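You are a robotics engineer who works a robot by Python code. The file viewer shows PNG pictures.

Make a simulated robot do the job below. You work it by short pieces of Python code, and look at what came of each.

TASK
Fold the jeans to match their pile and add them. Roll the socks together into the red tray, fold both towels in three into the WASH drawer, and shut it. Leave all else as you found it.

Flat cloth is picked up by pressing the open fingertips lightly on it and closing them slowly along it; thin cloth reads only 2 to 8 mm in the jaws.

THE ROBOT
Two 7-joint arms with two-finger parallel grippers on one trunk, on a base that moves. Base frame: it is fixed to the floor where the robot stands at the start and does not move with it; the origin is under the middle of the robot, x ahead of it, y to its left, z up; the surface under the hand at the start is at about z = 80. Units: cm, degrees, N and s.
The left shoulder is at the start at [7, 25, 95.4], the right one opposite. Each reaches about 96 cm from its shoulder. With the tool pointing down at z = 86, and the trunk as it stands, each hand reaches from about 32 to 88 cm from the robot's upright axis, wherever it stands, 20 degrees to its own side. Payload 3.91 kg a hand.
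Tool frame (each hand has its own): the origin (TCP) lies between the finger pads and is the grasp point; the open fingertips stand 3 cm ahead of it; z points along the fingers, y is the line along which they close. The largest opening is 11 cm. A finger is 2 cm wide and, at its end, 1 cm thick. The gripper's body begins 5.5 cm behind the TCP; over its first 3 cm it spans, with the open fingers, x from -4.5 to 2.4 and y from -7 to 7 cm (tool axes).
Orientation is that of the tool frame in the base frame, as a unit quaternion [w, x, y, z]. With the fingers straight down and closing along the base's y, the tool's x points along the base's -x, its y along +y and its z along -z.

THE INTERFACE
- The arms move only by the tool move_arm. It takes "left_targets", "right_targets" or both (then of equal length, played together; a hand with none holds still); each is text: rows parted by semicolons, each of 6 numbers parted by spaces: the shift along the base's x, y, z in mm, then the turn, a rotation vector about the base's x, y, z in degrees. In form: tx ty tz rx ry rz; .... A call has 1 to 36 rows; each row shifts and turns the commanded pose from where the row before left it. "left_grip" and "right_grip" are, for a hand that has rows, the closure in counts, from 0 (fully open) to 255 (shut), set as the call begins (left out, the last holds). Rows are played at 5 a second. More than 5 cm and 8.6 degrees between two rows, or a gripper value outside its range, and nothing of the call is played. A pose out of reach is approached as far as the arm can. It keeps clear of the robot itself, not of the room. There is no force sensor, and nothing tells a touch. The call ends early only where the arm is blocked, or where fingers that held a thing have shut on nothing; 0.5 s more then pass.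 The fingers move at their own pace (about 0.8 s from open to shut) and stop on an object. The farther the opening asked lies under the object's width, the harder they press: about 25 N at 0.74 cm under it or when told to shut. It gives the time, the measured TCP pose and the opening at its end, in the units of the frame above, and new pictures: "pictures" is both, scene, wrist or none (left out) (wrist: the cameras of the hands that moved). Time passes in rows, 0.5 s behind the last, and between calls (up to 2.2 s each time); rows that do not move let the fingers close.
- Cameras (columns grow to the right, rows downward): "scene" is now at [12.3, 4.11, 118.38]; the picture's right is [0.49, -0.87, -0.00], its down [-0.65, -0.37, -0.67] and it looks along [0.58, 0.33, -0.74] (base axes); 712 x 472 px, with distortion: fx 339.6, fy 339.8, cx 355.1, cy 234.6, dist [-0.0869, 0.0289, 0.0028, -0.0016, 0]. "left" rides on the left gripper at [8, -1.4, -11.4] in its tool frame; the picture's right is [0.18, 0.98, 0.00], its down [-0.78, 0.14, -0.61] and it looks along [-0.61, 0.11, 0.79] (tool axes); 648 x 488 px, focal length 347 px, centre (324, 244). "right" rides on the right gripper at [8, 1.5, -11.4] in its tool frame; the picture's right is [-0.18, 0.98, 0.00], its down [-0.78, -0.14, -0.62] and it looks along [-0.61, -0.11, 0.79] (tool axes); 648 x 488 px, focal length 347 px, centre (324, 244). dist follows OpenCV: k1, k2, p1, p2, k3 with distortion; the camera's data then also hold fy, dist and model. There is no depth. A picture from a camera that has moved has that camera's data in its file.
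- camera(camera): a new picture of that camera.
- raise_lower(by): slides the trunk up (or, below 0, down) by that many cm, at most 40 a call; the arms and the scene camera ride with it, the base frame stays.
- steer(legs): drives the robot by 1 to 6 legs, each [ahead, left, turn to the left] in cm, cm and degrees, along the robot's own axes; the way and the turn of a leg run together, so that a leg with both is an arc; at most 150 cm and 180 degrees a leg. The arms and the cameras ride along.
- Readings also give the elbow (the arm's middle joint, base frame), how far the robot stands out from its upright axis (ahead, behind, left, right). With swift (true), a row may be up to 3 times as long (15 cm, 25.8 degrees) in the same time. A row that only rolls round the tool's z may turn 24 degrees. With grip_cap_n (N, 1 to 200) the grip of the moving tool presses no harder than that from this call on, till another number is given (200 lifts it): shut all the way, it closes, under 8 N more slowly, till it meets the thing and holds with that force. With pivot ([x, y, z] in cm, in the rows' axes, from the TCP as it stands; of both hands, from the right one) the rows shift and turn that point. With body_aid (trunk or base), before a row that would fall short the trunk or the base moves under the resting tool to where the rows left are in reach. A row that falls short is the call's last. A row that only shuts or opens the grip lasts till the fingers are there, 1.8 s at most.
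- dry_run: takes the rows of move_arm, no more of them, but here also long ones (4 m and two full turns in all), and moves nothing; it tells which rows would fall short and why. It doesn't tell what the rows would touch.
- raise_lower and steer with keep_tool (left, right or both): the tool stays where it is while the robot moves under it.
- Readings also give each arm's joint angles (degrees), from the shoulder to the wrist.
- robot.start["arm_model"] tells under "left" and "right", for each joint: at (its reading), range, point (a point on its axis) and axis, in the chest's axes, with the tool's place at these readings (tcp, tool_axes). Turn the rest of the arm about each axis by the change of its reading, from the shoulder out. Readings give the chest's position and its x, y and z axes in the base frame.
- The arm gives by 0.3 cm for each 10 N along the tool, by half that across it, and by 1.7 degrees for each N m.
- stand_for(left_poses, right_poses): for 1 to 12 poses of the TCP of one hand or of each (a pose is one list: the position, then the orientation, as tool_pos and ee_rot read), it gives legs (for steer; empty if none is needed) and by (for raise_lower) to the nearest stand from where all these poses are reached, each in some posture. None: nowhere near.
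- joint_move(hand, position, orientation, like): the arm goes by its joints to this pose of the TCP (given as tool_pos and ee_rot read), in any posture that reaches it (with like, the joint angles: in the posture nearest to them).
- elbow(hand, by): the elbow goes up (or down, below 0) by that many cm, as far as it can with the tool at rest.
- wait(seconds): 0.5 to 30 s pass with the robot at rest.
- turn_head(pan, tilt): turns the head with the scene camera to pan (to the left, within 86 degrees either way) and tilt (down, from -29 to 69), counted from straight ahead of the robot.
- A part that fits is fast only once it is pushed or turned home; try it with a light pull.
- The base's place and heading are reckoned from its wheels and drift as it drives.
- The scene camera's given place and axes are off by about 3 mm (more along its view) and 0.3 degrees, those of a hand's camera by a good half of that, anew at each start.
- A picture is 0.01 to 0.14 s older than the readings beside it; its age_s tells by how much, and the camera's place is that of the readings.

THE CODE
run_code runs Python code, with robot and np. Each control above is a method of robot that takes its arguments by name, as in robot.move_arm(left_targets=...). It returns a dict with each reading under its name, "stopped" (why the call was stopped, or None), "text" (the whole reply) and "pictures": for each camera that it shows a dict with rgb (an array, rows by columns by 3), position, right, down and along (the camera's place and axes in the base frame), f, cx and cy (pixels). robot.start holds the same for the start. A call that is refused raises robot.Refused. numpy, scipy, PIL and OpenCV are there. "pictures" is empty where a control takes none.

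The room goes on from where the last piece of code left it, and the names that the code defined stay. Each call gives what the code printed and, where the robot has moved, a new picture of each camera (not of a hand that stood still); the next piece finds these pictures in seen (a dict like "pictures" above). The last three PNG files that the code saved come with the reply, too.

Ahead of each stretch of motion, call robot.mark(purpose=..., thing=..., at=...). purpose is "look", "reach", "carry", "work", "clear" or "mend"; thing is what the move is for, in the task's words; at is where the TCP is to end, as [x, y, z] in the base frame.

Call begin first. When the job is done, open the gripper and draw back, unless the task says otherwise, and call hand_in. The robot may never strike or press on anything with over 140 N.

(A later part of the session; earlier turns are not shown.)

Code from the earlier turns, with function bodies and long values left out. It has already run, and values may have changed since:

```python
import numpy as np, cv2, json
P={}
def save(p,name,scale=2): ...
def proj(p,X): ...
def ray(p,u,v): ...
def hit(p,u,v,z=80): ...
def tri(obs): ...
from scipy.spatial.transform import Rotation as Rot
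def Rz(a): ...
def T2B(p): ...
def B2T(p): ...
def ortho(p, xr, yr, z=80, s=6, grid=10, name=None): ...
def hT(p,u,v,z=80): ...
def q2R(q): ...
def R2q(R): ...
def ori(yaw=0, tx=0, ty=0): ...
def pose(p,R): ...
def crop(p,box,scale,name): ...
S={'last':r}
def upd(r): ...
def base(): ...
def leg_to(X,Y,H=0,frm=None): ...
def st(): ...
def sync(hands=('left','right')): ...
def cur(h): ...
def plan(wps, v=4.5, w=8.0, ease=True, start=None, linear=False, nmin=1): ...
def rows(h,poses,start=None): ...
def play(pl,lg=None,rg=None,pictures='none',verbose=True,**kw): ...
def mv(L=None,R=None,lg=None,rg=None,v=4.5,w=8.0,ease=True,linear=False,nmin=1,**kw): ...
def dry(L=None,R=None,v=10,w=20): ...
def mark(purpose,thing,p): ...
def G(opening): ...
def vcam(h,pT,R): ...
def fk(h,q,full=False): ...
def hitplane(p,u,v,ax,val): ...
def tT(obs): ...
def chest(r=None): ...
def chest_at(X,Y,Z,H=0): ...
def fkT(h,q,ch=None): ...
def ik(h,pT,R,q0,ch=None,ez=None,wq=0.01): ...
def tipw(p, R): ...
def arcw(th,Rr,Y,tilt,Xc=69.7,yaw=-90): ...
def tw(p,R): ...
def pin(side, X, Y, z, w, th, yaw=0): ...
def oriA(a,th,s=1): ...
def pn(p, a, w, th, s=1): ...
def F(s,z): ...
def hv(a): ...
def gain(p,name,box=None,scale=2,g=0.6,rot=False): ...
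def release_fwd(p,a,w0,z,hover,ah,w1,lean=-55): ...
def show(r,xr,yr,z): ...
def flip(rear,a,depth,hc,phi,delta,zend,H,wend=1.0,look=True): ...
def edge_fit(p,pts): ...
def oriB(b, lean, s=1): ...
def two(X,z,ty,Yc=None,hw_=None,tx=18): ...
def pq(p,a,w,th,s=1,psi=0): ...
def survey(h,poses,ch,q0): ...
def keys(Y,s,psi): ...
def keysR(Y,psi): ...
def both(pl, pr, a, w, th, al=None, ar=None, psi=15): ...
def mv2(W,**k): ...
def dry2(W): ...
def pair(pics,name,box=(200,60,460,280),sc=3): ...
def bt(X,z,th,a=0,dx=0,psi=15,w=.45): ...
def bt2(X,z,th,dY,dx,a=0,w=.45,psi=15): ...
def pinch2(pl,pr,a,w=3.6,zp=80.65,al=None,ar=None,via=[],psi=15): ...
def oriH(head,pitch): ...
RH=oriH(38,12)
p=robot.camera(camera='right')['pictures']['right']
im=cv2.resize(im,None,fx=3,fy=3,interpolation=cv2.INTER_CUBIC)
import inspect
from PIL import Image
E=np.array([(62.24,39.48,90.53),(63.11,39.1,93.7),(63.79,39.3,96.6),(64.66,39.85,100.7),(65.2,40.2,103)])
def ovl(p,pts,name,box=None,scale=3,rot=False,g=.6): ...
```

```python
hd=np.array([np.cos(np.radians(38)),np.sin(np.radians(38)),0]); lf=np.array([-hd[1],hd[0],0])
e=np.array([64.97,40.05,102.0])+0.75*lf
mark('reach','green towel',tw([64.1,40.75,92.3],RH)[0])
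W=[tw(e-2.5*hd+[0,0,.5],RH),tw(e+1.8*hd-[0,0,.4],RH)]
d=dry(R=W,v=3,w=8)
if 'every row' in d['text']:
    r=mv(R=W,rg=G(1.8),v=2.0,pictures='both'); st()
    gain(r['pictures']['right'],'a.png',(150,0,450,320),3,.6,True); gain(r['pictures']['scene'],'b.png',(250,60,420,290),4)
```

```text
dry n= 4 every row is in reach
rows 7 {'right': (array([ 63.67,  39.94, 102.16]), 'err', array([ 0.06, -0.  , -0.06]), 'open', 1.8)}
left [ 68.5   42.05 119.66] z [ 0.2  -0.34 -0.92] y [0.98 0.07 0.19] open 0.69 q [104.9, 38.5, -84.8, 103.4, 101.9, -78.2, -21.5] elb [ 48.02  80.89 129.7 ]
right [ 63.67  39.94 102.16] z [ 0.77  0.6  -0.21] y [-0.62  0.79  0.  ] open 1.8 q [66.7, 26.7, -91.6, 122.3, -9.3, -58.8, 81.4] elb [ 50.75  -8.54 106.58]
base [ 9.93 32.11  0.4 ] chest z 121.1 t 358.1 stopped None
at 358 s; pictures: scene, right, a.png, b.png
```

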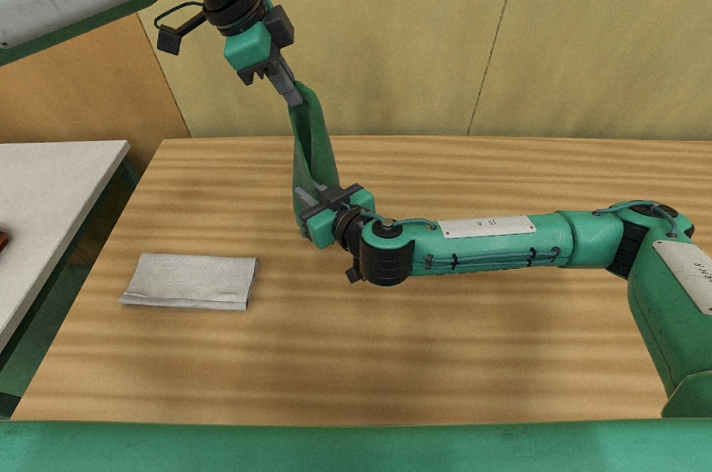

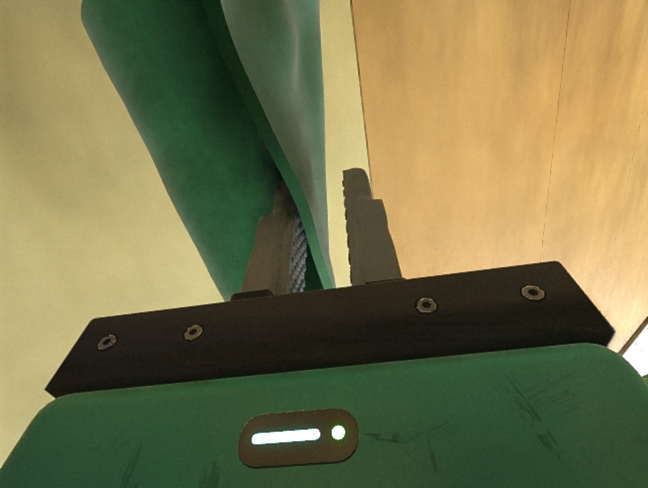

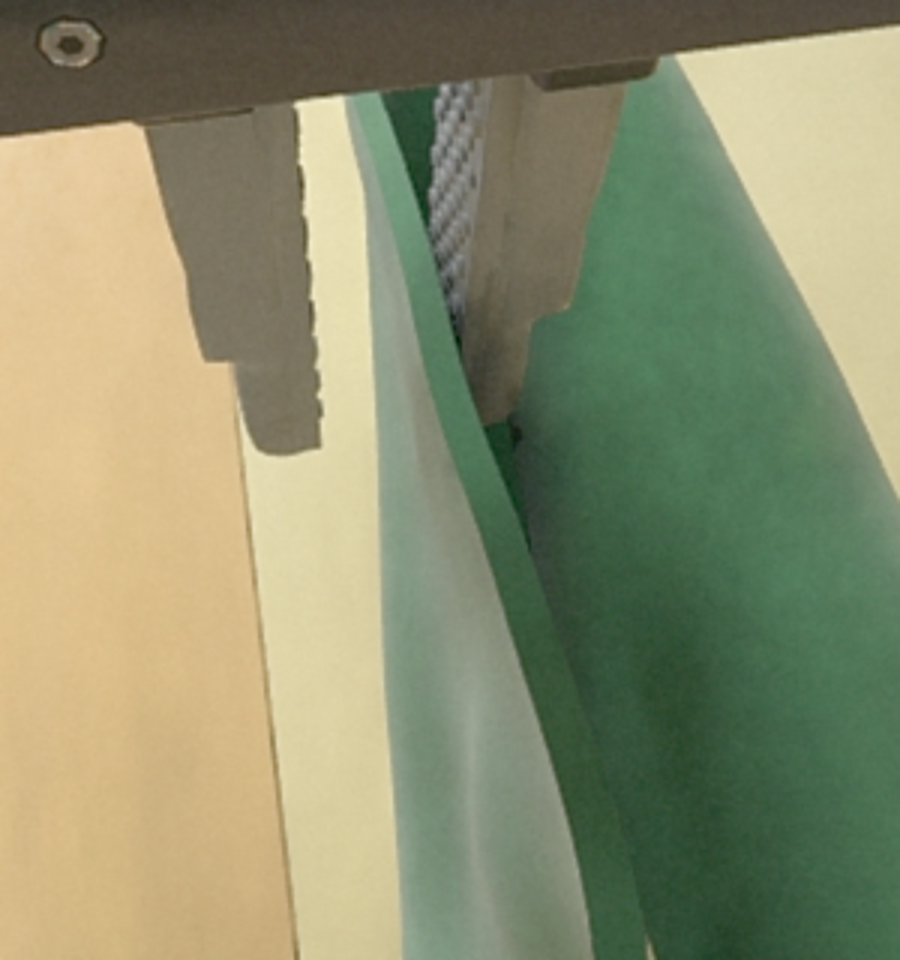

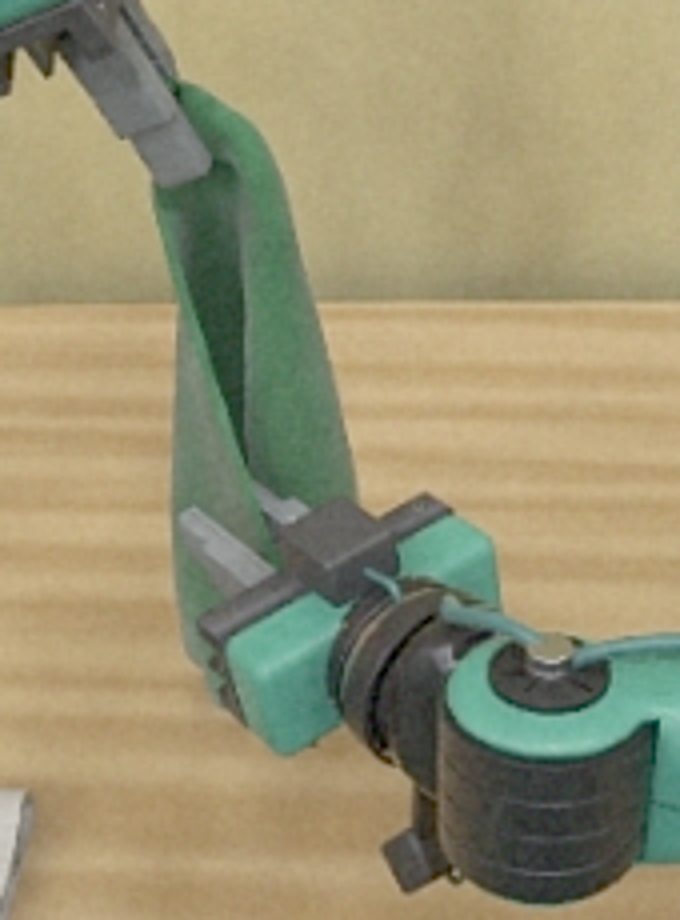

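```python
W=[tw(np.array([63.79,39.3,96.6])+.5*lf+2.0*hd,RH),tw(np.array([62.7,39.27,92.2])+.3*lf+2.1*hd,RH)]
d=dry(R=W,v=3,w=8)
if 'every row' in d['text']:
    r=mv(R=W,v=2.0,pictures='both'); st()
    gain(r['pictures']['right'],'a.png',(150,0,450,320),3,.6,True); gain(r['pictures']['scene'],'b.png',(250,60,420,290),4)
```

```text
dry n= 4 every row is in reach
rows 6 {'right': (array([61.96, 38.93, 92.82]), 'err', array([ 0.11, -0.06, -0.  ]), 'open', 1.8)}
left [ 68.51  42.05 119.66] z [ 0.2  -0.34 -0.92] y [0.98 0.07 0.19] open 0.69 q [104.9, 38.5, -84.7, 103.3, 101.9, -78.2, -21.5] elb [ 48.02  80.89 129.7 ]
right [61.96 38.93 92.82] z [ 0.77  0.6  -0.21] y [-0.62  0.79  0.  ] open 1.8 q [56.4, 27.9, -95.5, 117.6, -24.5, -54.7, 86.6] elb [ 47.14  -9.42 100.9 ]
base [ 9.93 32.11  0.4 ] chest z 121.08 t 362.1 stopped None
at 362 s; pictures: scene, right, a.png, b.png
```

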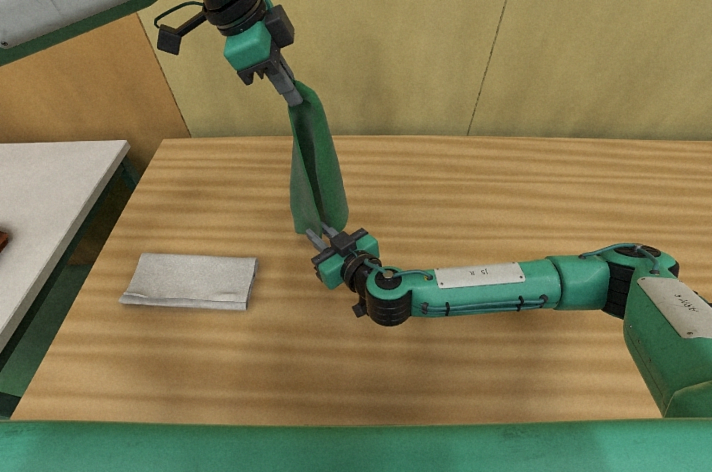

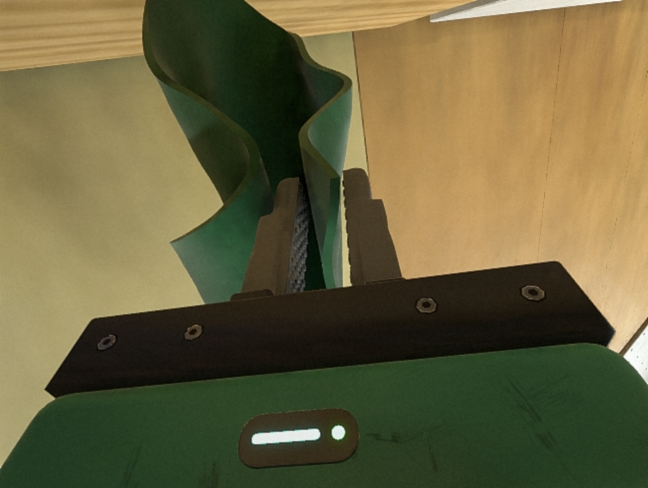

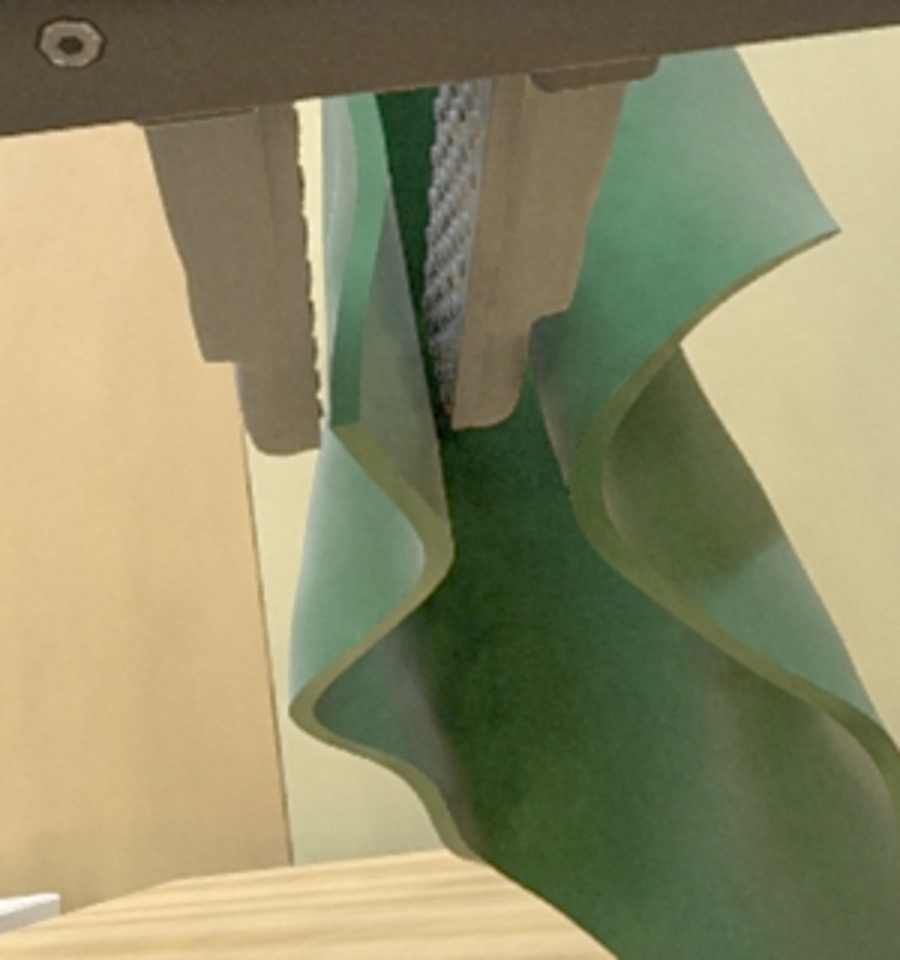

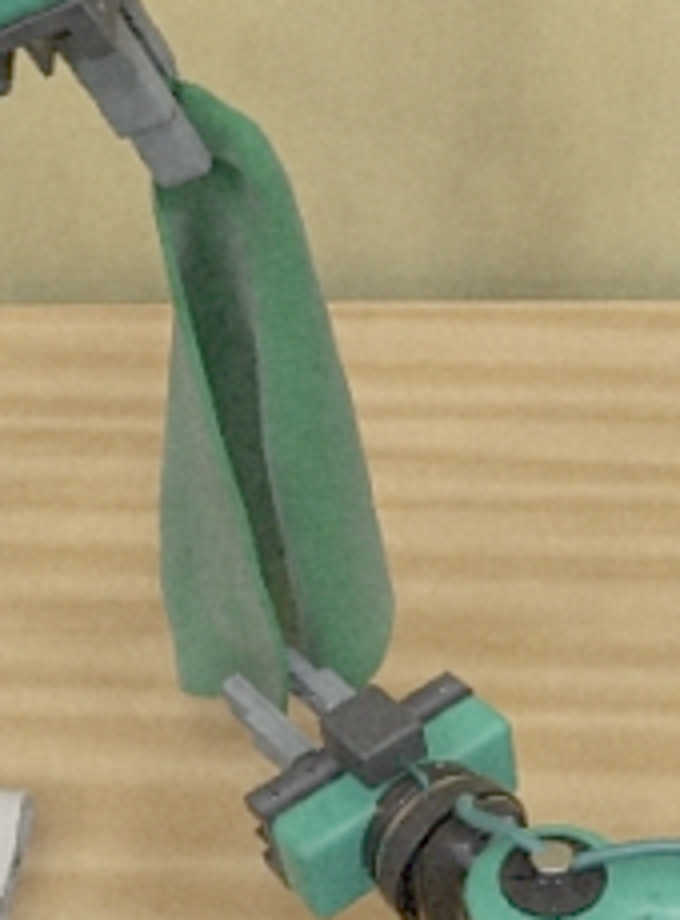

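```python
p,R=cur('right')
r=mv(R=[(p+.15*lf,R)],rg=255,nmin=3,ease=False,pictures='wrist'); st()
print([ (j['range']) for j in robot.start['arm_model']['left']['joints']] if 'joints' in robot.start['arm_model']['left'] else robot.start['arm_model']['left'])
tl=np.array([69,41,117.]); tr=np.array([64.1,40.75,92.2]); print(np.linalg.norm(tl-tr))
```

```text
rows 3 {'right': (array([61.84, 39.06, 92.84]), 'err', array([ 0.07, -0.06,  0.02]), 'open', 0.44)}
left [ 68.52  42.07 119.66] z [ 0.2  -0.34 -0.92] y [0.98 0.07 0.19] open 0.69 q [104.9, 38.5, -84.7, 103.3, 101.9, -78.2, -21.5] elb [ 48.02  80.89 129.7 ]
right [61.84 39.06 92.84] z [ 0.77  0.6  -0.21] y [-0.62  0.79  0.  ] open 0.44 q [56.4, 27.8, -95.5, 117.7, -24.3, -54.9, 86.5] elb [ 47.22  -9.29 100.8 ]
base [ 9.93 32.11  0.4 ] chest z 121.08 t 368.0 stopped None
{'at': [4.18, 102.99, 8.41, 112.94, 106.78, -96.11, 24.02], 'range': [[-66.0, 170.0], [-23.0, 147.0], [-147.0, 147.0], [2.0, 144.0], [-164.0, 164.0], [-115.0, 115.0], [-172.0, 172.0]], 'point': [[6.67, 17.26, 0.09], [6.67, 24.82, 0.1], [6.46, 36.51, 2.81], [7.93, 63.72, 9.57], [19.37, 60.63, 11.49], [42.14, 50.3, 14.32], [42.19, 50.32, 8.82]], 'axis': [[0.0, -1.0, -0.0019], [0.9971, -0.0001, 0.0764], [0.0172, -0.974, -0.2258], [0.2195, 0.224, -0.9495], [-0.905, 0.4103, -0.1124], [-0.4123, -0.911, -0.0063], [-0.008, -0.0033, 1.0]], 'slides': [False, False, False, False, False, False, False], 'tcp': [42.3, 50.37, -4.68], 'tool_axes': [[-1.0, 0.0057, -0.008], [0.0057, 1.0, 0.0033], [0.008, 0.0033, -1.0]]}
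25.28067443720598
at 368 s; pictures: scene, right
```

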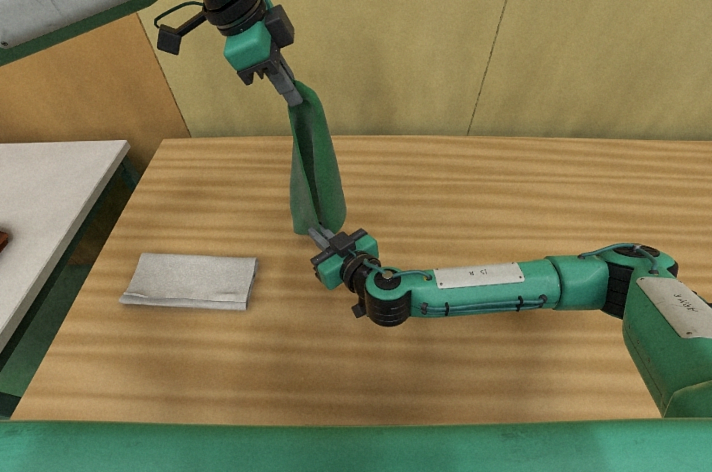

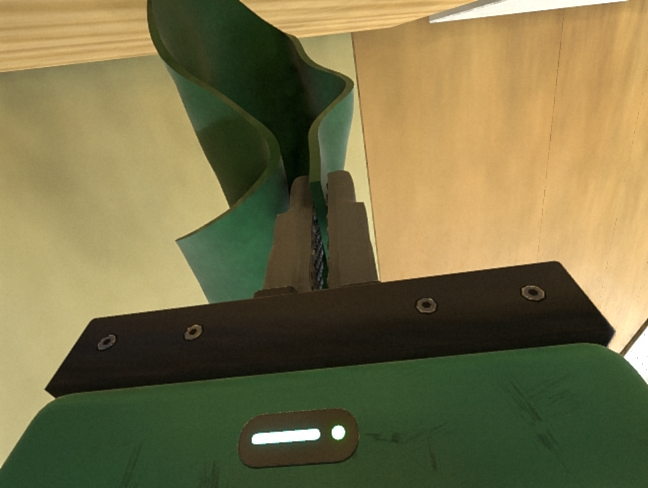

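```python
def tilt(R,deg): return Rot.from_rotvec(T2B(np.array([0,-1.,0]))*np.radians(deg))*R  # fingers point to +X' by deg
RL3=ori(88,-40,0); RR3=oriH(90,72)
WL=[tw([71,42,117.5],ori(-30,-18,-5)),tw([73,43.5,116.5],ori(30,-25,0)),tw([76,44,114],tilt(RL3,10))]
WR=[tw([61.5,33,98.5],oriH(50,28)),tw([66,25,106],oriH(70,50)),tw([76,20,114],tilt(RR3,10))]
d=dry(L=WL,R=WR,v=5,w=8)
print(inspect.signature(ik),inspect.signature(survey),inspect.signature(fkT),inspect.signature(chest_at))
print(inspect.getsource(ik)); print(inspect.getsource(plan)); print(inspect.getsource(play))
```

```text
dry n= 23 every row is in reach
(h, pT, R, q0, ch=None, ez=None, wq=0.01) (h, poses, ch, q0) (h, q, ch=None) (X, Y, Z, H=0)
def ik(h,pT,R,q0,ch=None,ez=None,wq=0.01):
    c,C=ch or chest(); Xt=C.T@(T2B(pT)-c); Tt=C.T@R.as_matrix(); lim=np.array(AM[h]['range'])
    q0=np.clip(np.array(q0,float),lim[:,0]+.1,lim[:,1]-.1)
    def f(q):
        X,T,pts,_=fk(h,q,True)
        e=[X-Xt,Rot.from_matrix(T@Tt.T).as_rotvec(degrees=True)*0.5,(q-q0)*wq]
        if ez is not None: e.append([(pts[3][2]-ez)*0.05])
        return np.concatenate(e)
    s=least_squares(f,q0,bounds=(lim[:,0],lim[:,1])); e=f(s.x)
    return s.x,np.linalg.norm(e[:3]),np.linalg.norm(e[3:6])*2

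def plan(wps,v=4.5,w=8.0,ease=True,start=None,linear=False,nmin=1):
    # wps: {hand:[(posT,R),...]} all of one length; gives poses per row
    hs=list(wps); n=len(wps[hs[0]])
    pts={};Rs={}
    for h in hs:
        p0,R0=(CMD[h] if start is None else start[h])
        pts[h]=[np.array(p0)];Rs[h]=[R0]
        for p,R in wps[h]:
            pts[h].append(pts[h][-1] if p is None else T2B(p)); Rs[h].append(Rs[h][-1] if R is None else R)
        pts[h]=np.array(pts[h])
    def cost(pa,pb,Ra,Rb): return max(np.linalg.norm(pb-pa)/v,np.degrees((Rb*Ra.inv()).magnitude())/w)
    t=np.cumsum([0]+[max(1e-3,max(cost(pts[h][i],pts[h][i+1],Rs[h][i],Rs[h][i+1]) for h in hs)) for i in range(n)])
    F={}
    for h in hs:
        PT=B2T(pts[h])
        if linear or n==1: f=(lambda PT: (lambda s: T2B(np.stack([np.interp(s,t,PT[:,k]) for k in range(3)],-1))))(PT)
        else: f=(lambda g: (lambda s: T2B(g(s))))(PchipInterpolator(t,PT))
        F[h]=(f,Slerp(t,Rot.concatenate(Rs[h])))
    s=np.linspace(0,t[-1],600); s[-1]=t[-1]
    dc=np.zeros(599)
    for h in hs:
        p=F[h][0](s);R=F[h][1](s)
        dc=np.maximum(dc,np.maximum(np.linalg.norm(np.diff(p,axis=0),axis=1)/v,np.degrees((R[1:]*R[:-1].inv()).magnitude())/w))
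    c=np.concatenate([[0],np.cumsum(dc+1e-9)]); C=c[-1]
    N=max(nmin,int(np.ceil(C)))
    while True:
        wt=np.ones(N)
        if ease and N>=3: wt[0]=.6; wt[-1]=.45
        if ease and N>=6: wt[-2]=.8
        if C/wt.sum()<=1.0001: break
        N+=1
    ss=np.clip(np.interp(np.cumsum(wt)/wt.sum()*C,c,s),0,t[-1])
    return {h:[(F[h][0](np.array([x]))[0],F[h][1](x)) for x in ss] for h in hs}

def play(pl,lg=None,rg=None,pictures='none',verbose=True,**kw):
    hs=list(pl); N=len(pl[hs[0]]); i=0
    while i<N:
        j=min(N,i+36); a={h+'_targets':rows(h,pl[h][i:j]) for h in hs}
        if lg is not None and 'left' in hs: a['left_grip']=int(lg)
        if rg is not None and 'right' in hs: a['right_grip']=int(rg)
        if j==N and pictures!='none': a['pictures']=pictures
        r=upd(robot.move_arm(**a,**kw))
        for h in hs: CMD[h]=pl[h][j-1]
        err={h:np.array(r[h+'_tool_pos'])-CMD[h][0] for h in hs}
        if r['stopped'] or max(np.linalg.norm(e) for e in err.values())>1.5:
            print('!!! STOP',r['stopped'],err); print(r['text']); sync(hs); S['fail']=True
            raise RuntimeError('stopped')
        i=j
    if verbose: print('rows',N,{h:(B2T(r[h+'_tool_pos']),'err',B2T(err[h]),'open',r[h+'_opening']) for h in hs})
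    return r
at 368 s; pictures: scene
```

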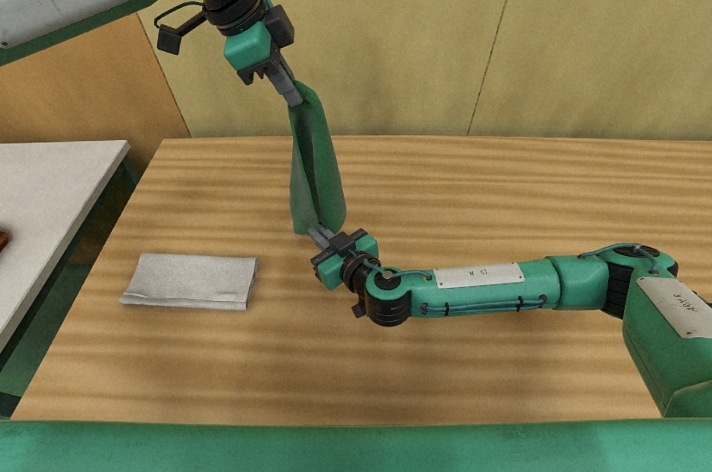

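```python
def tipsof(pl): return np.array([B2T(p+R.apply([0,0,3])) for p,R in pl])
pl=plan({'left':WL,'right':WR})
print(np.round(np.linalg.norm(tipsof(pl['left'])-tipsof(pl['right']),axis=1),1))
def gl(X,z,th,yl=44,yr=20): return tw([X,yl,z],tilt(RL3,th)),tw([X,yr,z],tilt(RR3,th))
LAY=[gl(79,110,15),gl(74,108,18),gl(65,100.5,20),gl(55,91,22),gl(47,82.3,25)]
d=dry(L=WL+[a[0] for a in LAY],R=WR+[a[1] for a in LAY],v=5,w=8)
```

```text
[25.1 24.7 24.4 24.1 23.8 23.5 23.3 23.1 23.  22.8 22.6 22.5 22.4 22.4 22.4 22.4 22.4 22.4 22.5 22.7 23.  23.3 23.7 24. ]
dry n= 32 every row is in reach
at 368 s; pictures: scene
```

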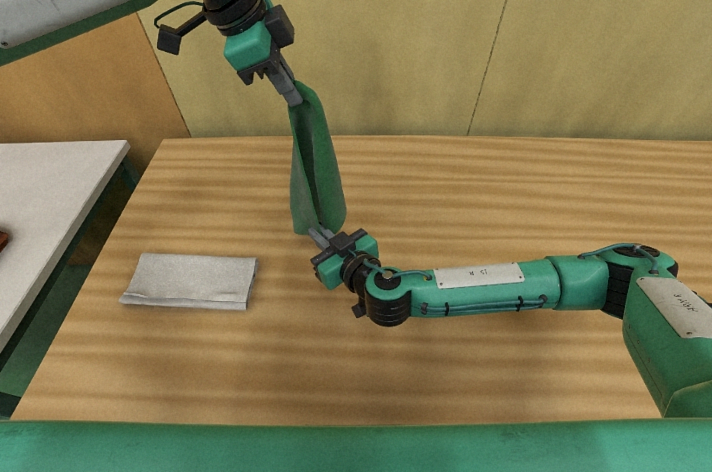

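```python
WL[-1]=tw([78.5,44,114.5],tilt(RL3,12)); WR[-1]=tw([78.5,20,114.5],tilt(RR3,12))
WL[-2]=tw([74.5,43.5,117],ori(30,-25,0)); WR[-2]=tw([67.5,24.5,106.5],oriH(70,50))
mark('work','green towel',WR[-1][0])
r=mv(L=WL,R=WR,pictures='both'); st()
P['gsp']=r['pictures']
gain(r['pictures']['scene'],'b.png',(200,40,520,290),3)
```

```text
rows 24 {'left': (array([ 78.08,  45.98, 116.64]), 'err', array([ 0.06,  0.05, -0.11]), 'open', 0.64), 'right': (array([ 77.99,  19.02, 117.25]), 'err', array([ 0.09, -0.05, -0.04]), 'open', 0.43)}
left [ 78.08  45.98 116.64] z [ 0.16 -0.64 -0.75] y [-0.97  0.03 -0.23] open 0.64 q [105.4, 41.7, -98.3, 87.1, 125.4, -57.8, 121.6] elb [ 46.78  82.73 129.09]
right [ 77.99  19.02 117.25] z [ 0.2   0.31 -0.93] y [-0.98  0.   -0.21] open 0.43 q [121.3, 32.7, -116.6, 87.0, 120.5, -62.6, -45.9] elb [ 47.16 -12.51 138.4 ]
base [ 9.93 32.11  0.4 ] chest z 121.09 t 373.3 stopped None
at 373 s; pictures: scene, right, left, b.png
```

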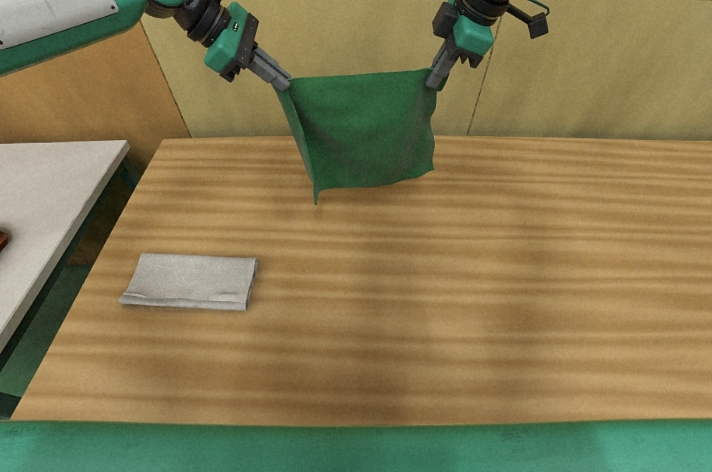

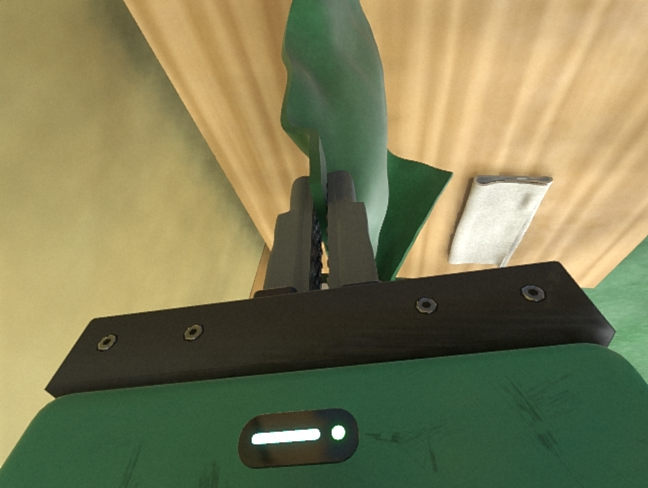

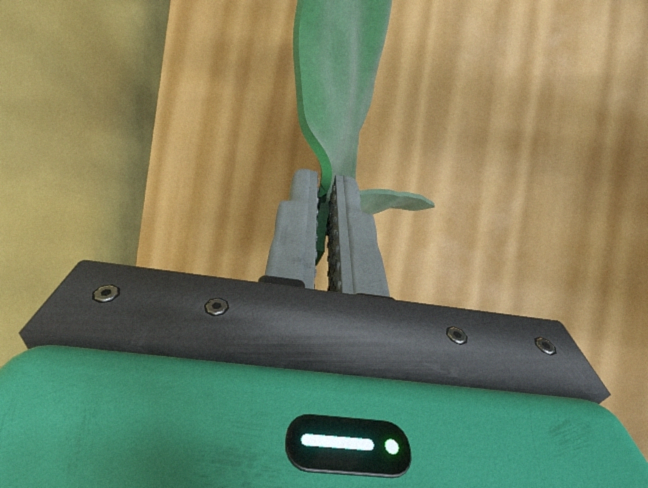

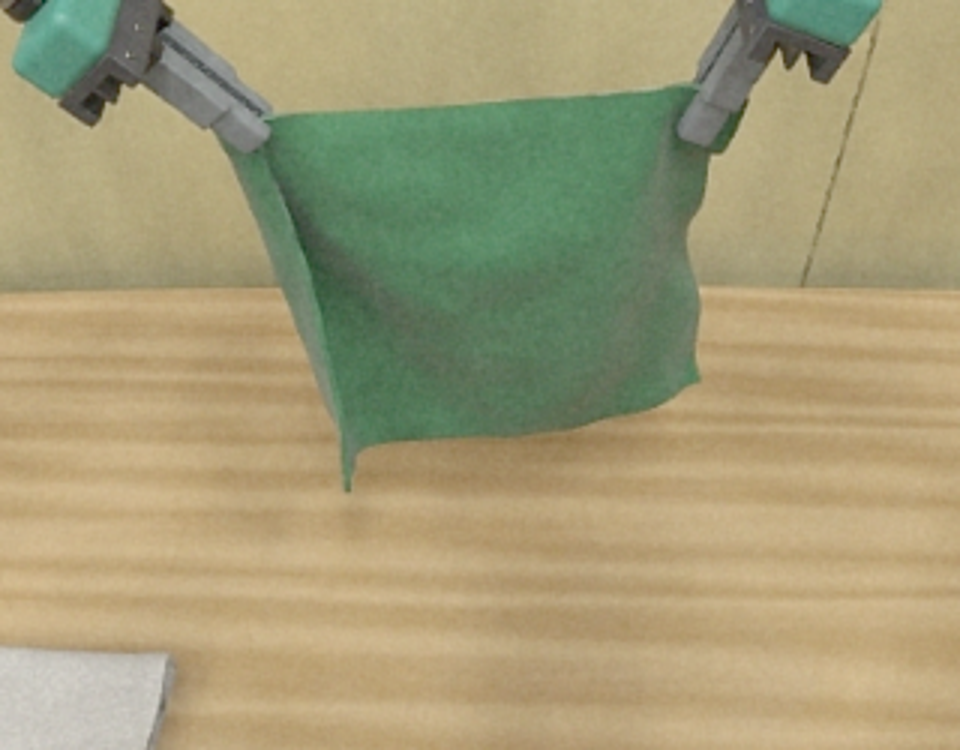

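```python
RL3=ori(80,-72,0)
W=[gl(79,113.5,10,44.6,19.8)]
LAY=[gl(79,110,12,44.6,19.8),gl(74,108,15,44.6,19.8),gl(65,100.5,15,44.6,19.8),gl(55,91,15,44.6,19.8),gl(47,84,15,44.6,19.8)]
W=[(tw([79,44.6,114.5],tilt(RL3,10)),tw([79,19.8,113.6],tilt(RR3,10)))]
d=dry(L=[a[0] for a in W+LAY],R=[a[1] for a in W+LAY],v=5,w=8)
d=dry(L=[a[0] for a in W],R=[a[1] for a in W],v=5,w=8)
if 'every row' in d['text']:
    r=mv2(W,pictures='both'); st(); P['gsp']=r['pictures']
    gain(r['pictures']['scene'],'b.png',(200,40,520,290),3)
```

```text
dry n= 14 every row is in reach
dry n= 5 every row is in reach
rows 6 {'left': (array([ 78.9 ,  47.49, 115.34]), 'err', array([ 0.06,  0.04, -0.07]), 'open', 0.64), 'right': (array([ 78.57,  18.88, 116.4 ]), 'err', array([ 0.07,  0.01, -0.01]), 'open', 0.43)}
left [ 78.9   47.49 115.34] z [ 0.05 -0.95 -0.31] y [-0.94  0.05 -0.33] open 0.64 q [80.9, 45.1, -75.0, 81.0, 145.6, -57.7, 90.9] elb [ 45.88  84.55 117.  ]
right [ 78.57  18.88 116.4 ] z [ 0.17  0.31 -0.94] y [-0.98  0.01 -0.18] open 0.43 q [119.8, 32.0, -116.3, 84.9, 121.4, -63.9, -47.1] elb [ 47.76 -12.14 137.7 ]
base [ 9.93 32.11  0.4 ] chest z 121.1 t 377.6 stopped None
at 378 s; pictures: scene, right, left, b.png
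```

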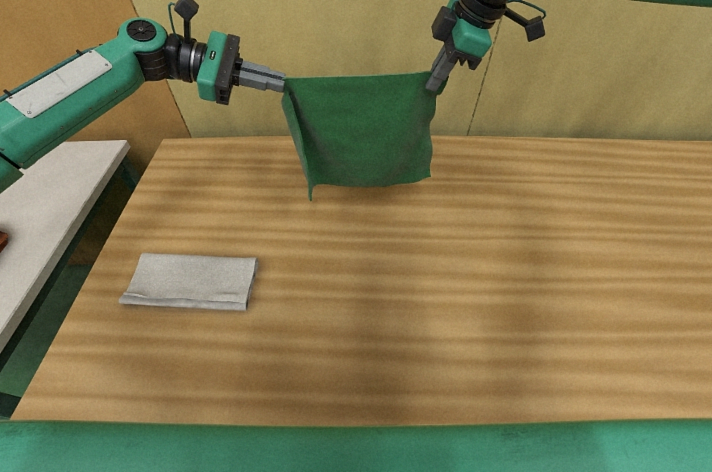

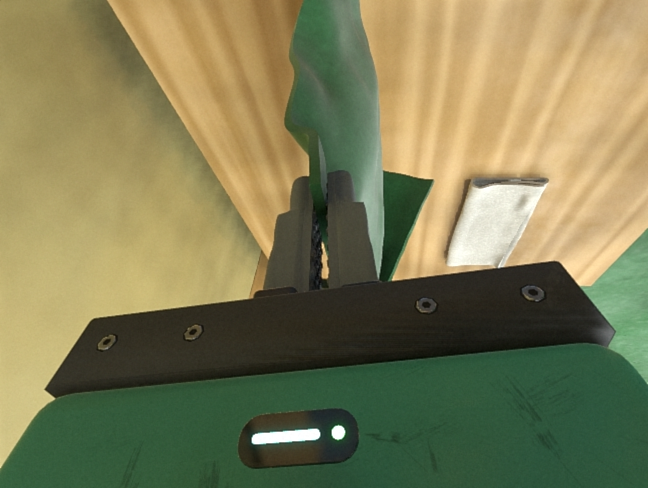

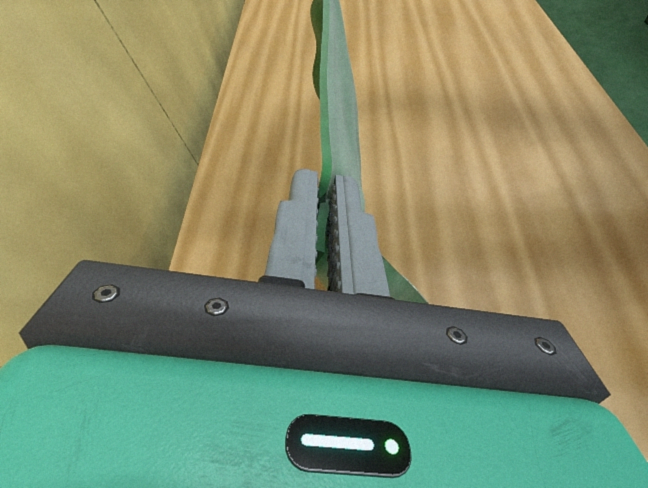

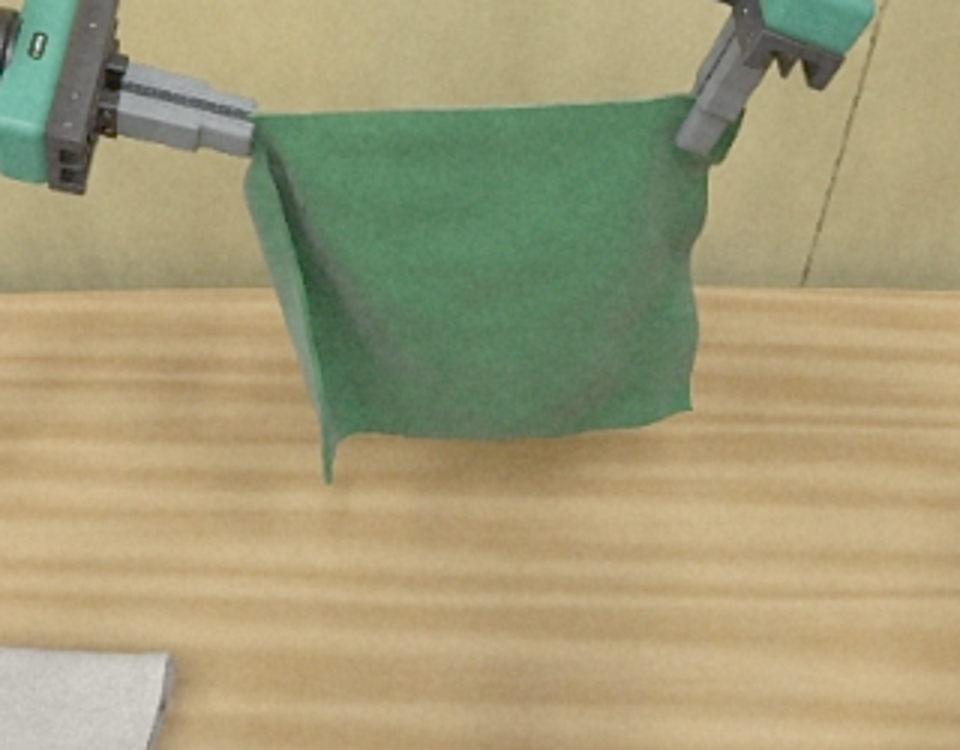

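```python
p=P['gsp']['scene']
for u,v in [(365,186),(431,177),(314,185),(285,78),(432,72),(446,78)]: print(hitplane(p,u,v,0,79.5))
print(tT([(p,309.5,201),(P['gsp']['right'],433,180)]))
RL3=ori(80,-45,0)
def gl(X,z,th,yl=44.6,yr=19.8,dz=.8): return tw([X,yl,z+dz],tilt(RL3,th)),tw([X,yr,z],tilt(RR3,th))
LAY=[gl(62,113.6,5),gl(49.5,112,0),gl(48.5,109,-5),gl(53,106,-12),gl(61,99,-18),gl(69,91,-22),gl(76,82.8,-25)]
d=dry(L=[a[0] for a in LAY],R=[a[1] for a in LAY],v=5,w=8)
```

```text
[79.5  30.37 88.82]
[79.5  15.63 91.76]
[79.5  42.07 89.11]
[ 79.5   44.75 114.76]
[ 79.5   19.52 115.96]
[ 79.5   16.91 114.94]
(array([71.53, 42.04, 92.14]), [array([0.2, 0.3]), array([-0.3,  0.4])])
dry n= 15 every row is in reach
at 378 s; pictures: scene
```

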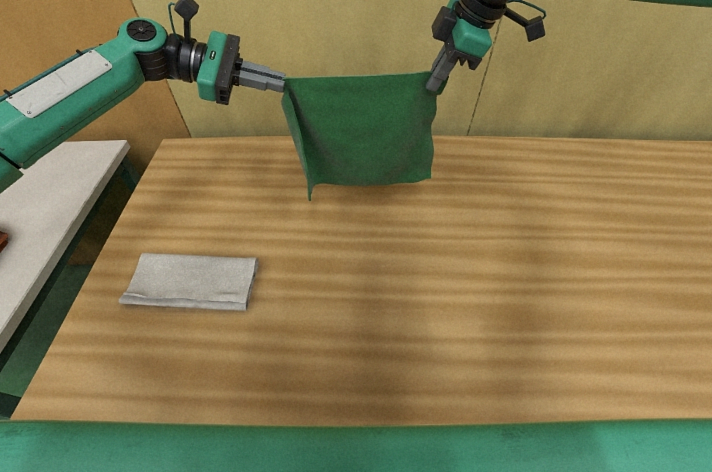

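```python
def gq(cx,cy,z,phi,th,txl=-35,psr=18,dz=.8,half=12.3):
    Rz=Rot.from_euler('z',phi-90,degrees=True); dv=np.array([np.cos(np.radians(phi)),np.sin(np.radians(phi)),0])
    c=np.array([cx,cy,z])
    return tw(c+half*dv+[0,0,dz],Rz*tilt(ori(85,txl,0),th)),tw(c-half*dv,Rz*tilt(oriH(90,90-psr),th))
CX=56.5
LAY=[gq(70,38,113,58,5,-55),gq(61,44,110.5,22,0,-42),gq(CX,46.5,106,0,-3,-35),gq(CX,45.8,103.3,0,-8,-33),gq(CX,41,100.3,0,-13,-32),gq(CX,33.5,93.5,0,-18,-30),gq(CX,27,87,0,-22,-30),gq(CX,22.5,82.8,0,-25,-30)]
d=dry(L=[a[0] for a in LAY],R=[a[1] for a in LAY],v=5,w=8)
ql=S['last']['left_joints'] if 'left_joints' in S['last'] else None
print([k for k in S['last']])
```

```text
dry n= 19 left hand would fall short: row 19 (row 19: joint 2 at its end (1 is at the shoulder); short by 3.4 cm and 2.0 degrees; no clear posture reaches the last pose from here; it does with the base 10.0 cm ahead and 0.0 to the left; it does with the tool turned by [-9.0, -26.0, -11.0] degrees about the base axes; with body_aid the robot looks for a place from which the rows are in reach)
['stopped', 'text', 't', 'left_tool_pos', 'left_ee_rot', 'left_opening', 'left_joint angles', 'left_elbow', 'right_tool_pos', 'right_ee_rot', 'right_opening', 'right_joint angles', 'right_elbow', "left joints allow a turn about the tool's z of", "right joints allow a turn about the tool's z of", 'trunk travel left (down, up)', 'robot x, y, heading', 'stands out', 'chest position', 'chest axes', 'head pan, tilt', 'pictures']
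at 378 s; pictures: scene
```

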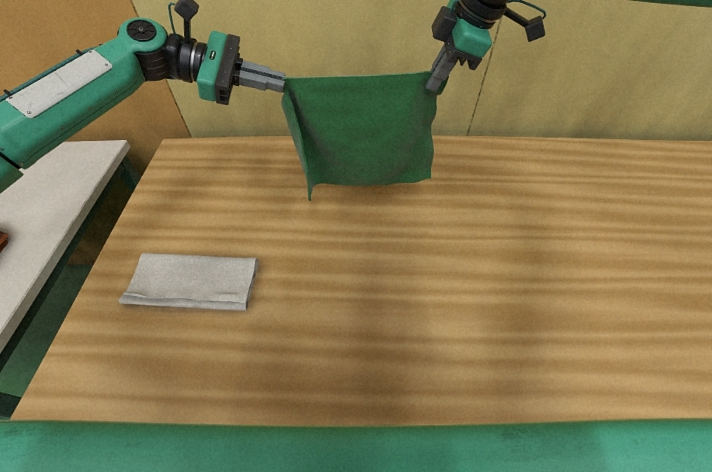

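```python
def gq(cx,cy,z,phi,th,txl=-35,thl=None,psr=18,dz=.8,half=12.3):
    Rz=Rot.from_euler('z',phi-90,degrees=True); dv=np.array([np.cos(np.radians(phi)),np.sin(np.radians(phi)),0])
    c=np.array([cx,cy,z])
    return tw(c+half*dv+[0,0,dz],Rz*tilt(ori(85,txl,0),th if thl is None else thl)),tw(c-half*dv,Rz*tilt(oriH(90,90-psr),th))
CX=56.5
LAY=[gq(70,38,113,58,5,-55),gq(61,44.5,110.5,22,0,-45),gq(CX,47.5,106,0,-3,-40),gq(CX,46.8,103.3,0,-8,-38),gq(CX,42,100.3,0,-13,-35,-10),gq(CX,34.5,93.5,0,-18,-30,-10),gq(CX,28,87,0,-22,-26,-10),gq(CX,23.8,82.8,0,-25,-22,-10,dz=0)]
d=dry(L=[a[0] for a in LAY],R=[a[1] for a in LAY],v=5,w=8)
for h,i in (('left',0),('right',1)):
    q=S['last'][h+'_joint angles']
    for a in LAY:
        q,e,eo=ik(h,a[i][0],a[i][1],q,wq=.01); c,C=chest(); X,T_,pts,_=fk(h,q,True)
        print(h,np.round(q),round(e,2),'elb',B2T(c+C@pts[3]),'wr',B2T(c+C@pts[5]))
```

```text
dry n= 19 every row is in reach
left [ 90.  34. -82.  60. 142. -97.  83.] 0.02 elb [ 51.11  78.25 121.68] wr [ 85.11  64.29 126.38]
left [ 100.   24. -101.   55.  139. -115.   56.] 0.02 elb [ 53.83  71.87 126.97] wr [ 86.79  54.93 126.87]
left [  99.   21. -104.   66.  129. -115.   43.] 0.0 elb [ 54.49  70.14 126.84] wr [ 82.94  46.61 123.64]
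left [  99.   19. -106.   66.  126. -113.   46.] 0.0 elb [ 54.98  68.86 126.33] wr [ 82.34  44.38 121.28]
left [  97.   14. -106.   65.  124. -109.   49.] 0.0 elb [ 56.05  65.12 125.24] wr [ 81.41  38.87 118.86]
left [  92.    5. -108.   61.  119. -101.   51.] 0.0 elb [ 57.    59.04 121.9 ] wr [ 79.79  31.19 113.07]
left [  87.   -4. -110.   52.  115.  -95.   51.] 0.01 elb [ 56.64  52.51 118.1 ] wr [ 78.43  24.57 107.28]
left [  82.  -11. -112.   44.  112.  -91.   50.] 0.01 elb [ 55.43  47.77 115.12] wr [ 77.03  20.26 102.9 ]
right [ 137.   25. -126.  113.  117.  -50.   13.] 0.02 elb [ 43.3   -8.36 147.16] wr [ 58.36  22.77 133.86]
right [ 157.   -5. -126.  122.  132.  -33.   68.] 0.02 elb [ 33.72  12.51 157.21] wr [ 43.31  37.35 131.44]
right [ 163.  -23. -120.  116.  142.  -31.   95.] 0.01 elb [ 28.51  24.5  155.43] wr [ 37.41  46.4  126.9 ]
right [ 160.  -23. -121.  120.  128.  -22.  109.] 0.02 elb [ 30.32  24.48 154.8 ] wr [ 37.41  43.89 124.04]
right [ 154.  -19. -126.  130.   86.  -18.  147.] 0.05 elb [ 34.58  21.66 154.19] wr [ 37.44  37.36 120.75]
right [ 127.   -3. -132.  140.   45.  -42.  166.] 0.02 elb [ 50.04  10.93 143.76] wr [ 37.41  28.06 113.43]
right [ 111.    9. -145.  143.   20.  -51.  167.] 0.01 elb [ 54.94   2.   133.52] wr [ 37.4   20.17 106.41]
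right [  99.   26. -147.  142.    9.  -52.  155.] 0.01 elb [ 53.56  -9.18 124.75] wr [ 37.4   14.97 101.77]
at 378 s; pictures: scene
```

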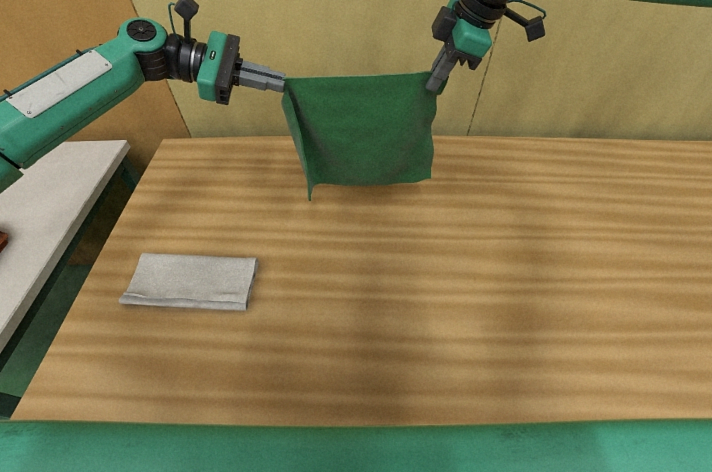

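```python
CX=57
LAY=[gq(70,38,113,58,5,-55,psr=10),gq(61.5,44.5,110.5,22,0,-43,psr=0),gq(CX,47.5,106,0,-3,-36,psr=-6),gq(CX,46.8,103.3,0,-8,-35,psr=-6),gq(CX,42,100.3,0,-13,-33,-10,psr=-6),gq(CX,34.5,93.5,0,-18,-30,-10,psr=-6),gq(CX,28,87,0,-22,-26,-10,psr=-6),gq(CX,23.8,82.8,0,-25,-22,-10,dz=0,psr=-6)]
d=dry(L=[a[0] for a in LAY],R=[a[1] for a in LAY],v=5,w=8)
for h,i in (('right',1),):
    q=S['last'][h+'_joint angles']
    for a in LAY:
        q,e,eo=ik(h,a[i][0],a[i][1],q,wq=.01); c,C=chest(); X,T_,pts,_=fk(h,q,True)
        print(h,np.round(q),round(e,2),'elb',B2T(c+C@pts[3]),'wr',B2T(c+C@pts[5]))
if 'every row' in d['text']:
    mark('work','green towel',LAY[-1][0][0])
    r=mv2(LAY[:4],v=4,pictures='both'); st(); gain(r['pictures']['scene'],'b.png',(150,40,520,400),2)
```

```text
dry n= 20 every row is in reach
right [ 137.   21. -126.  109.  123.  -58.   10.] 0.01 elb [ 44.01  -5.31 148.08] wr [ 59.88  25.33 134.6 ]
right [ 145.   -2. -123.  110.  144.  -54.   53.] 0.01 elb [ 41.24  10.33 153.  ] wr [ 50.1   39.89 132.51]
right [ 144.  -14. -122.  106.  156.  -46.   74.] 0.0 elb [ 40.9   18.42 151.41] wr [ 47.    46.36 127.85]
right [ 141.  -12. -124.  110.  154.  -37.   73.] 0.0 elb [ 42.27  17.46 150.64] wr [ 47.    43.76 124.97]
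right [ 140.   -7. -130.  120.  150.  -25.   71.] 0.0 elb [ 43.78  13.89 150.34] wr [ 47.    37.09 121.63]
right [ 134.   -4. -143.  129.  143.   -8.   65.] 0.01 elb [ 47.04  11.33 147.53] wr [ 47.    27.75 114.32]
right [ 112.   20. -141.  132.   75.  -22.  108.] 0.05 elb [ 53.03  -5.36 133.85] wr [ 47.1   19.81 107.32]
right [ 106.   29. -145.  131.   65.  -20.  105.] 0.0 elb [ 51.99 -10.99 129.01] wr [ 47.    14.56 102.64]
rows 15 {'left': (array([ 71.1 ,  46.42, 106.42]), 'err', array([ 0.08, -0.03, -0.11]), 'open', 0.45), 'right': (array([ 45.05,  46.39, 106.27]), 'err', array([0.03, 0.01, 0.02]), 'open', 0.43)}
left [ 71.1   46.42 106.42] z [-0.57  0.11 -0.81] y [0.07 0.99 0.09] open 0.45 q [102.9, 18.5, -112.1, 68.1, 128.1, -108.1, 43.8] elb [ 54.41  68.52 129.  ]
right [ 45.05  46.39 106.27] z [-0.11  0.13 -0.99] y [-0.    0.99  0.14] open 0.43 q [132.4, -6.6, -117.4, 110.9, 135.7, -43.8, 87.6] elb [ 46.78  13.89 147.2 ]
base [ 9.93 32.11  0.4 ] chest z 121.14 t 382.3 stopped None
at 382 s; pictures: scene, right, left, b.png
```

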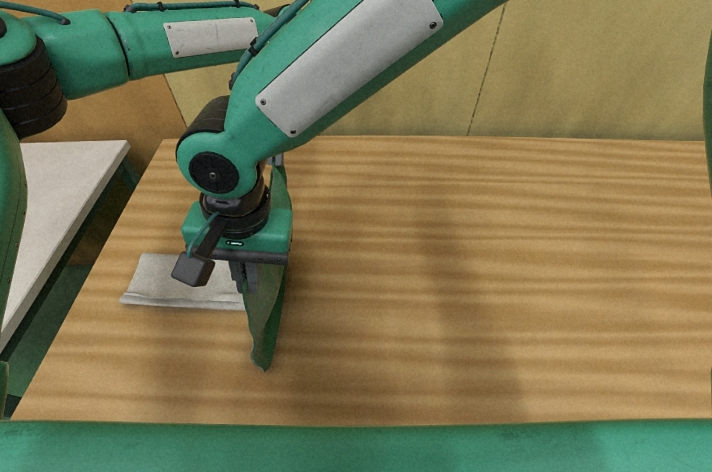

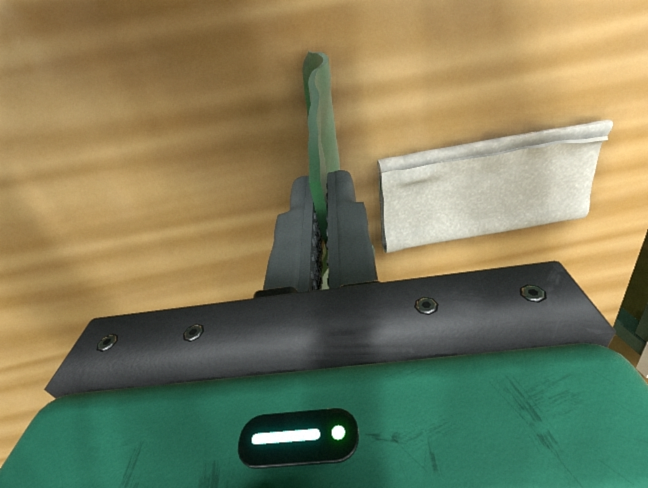

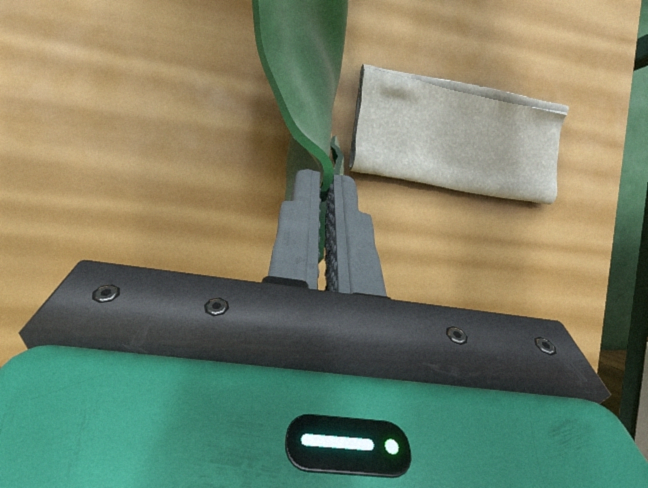

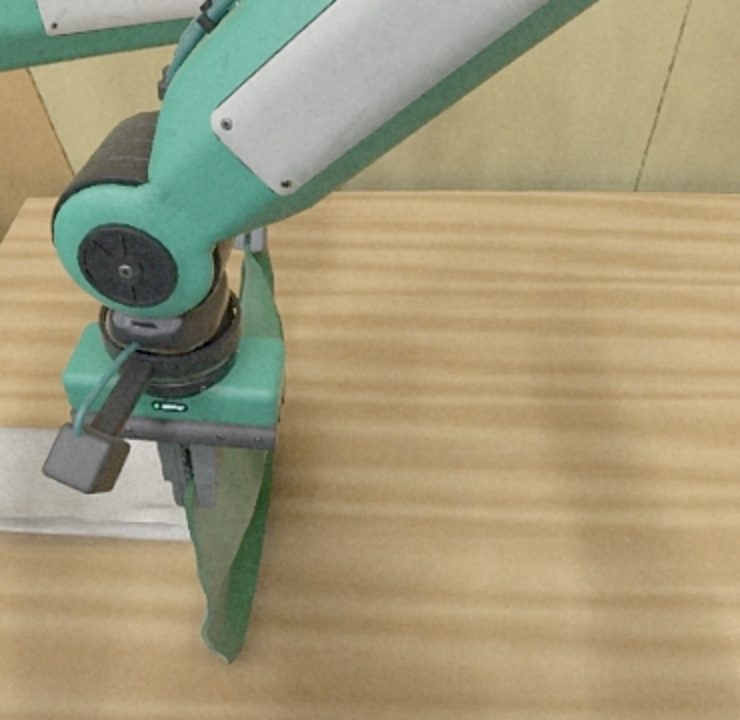

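```python
d=dry(L=[a[0] for a in LAY[4:]],R=[a[1] for a in LAY[4:]],v=5,w=8)
if 'every row' in d['text']:
    r=mv2(LAY[4:],v=3,pictures='both'); st(); P['glay']=r['pictures']; ortho(r['pictures']['scene'],(35,90),(5,65),80.4,12,10,'b.png')
```

```text
dry n= 7 every row is in reach
rows 12 {'left': (array([70.46, 23.21, 85.47]), 'err', array([ 0.04, -0.11, -0.07]), 'open', 0.45), 'right': (array([45.14, 22.42, 85.51]), 'err', array([ 0.12, -0.12,  0.01]), 'open', 0.43)}
left [70.46 23.21 85.47] z [-0.37  0.16 -0.91] y [0.08 0.99 0.14] open 0.45 q [84.1, -12.7, -117.1, 42.9, 117.2, -89.2, 48.4] elb [ 55.08  47.07 116.31]
right [45.14 22.42 85.51] z [-0.1   0.42 -0.9 ] y [0.   0.91 0.42] open 0.43 q [104.3, 31.1, -143.5, 131.1, 65.4, -22.6, 103.0] elb [ 51.24 -12.05 128.19]
base [ 9.93 32.11  0.4 ] chest z 121.12 t 387.5 stopped None
at 388 s; pictures: scene, right, left, b.png
```

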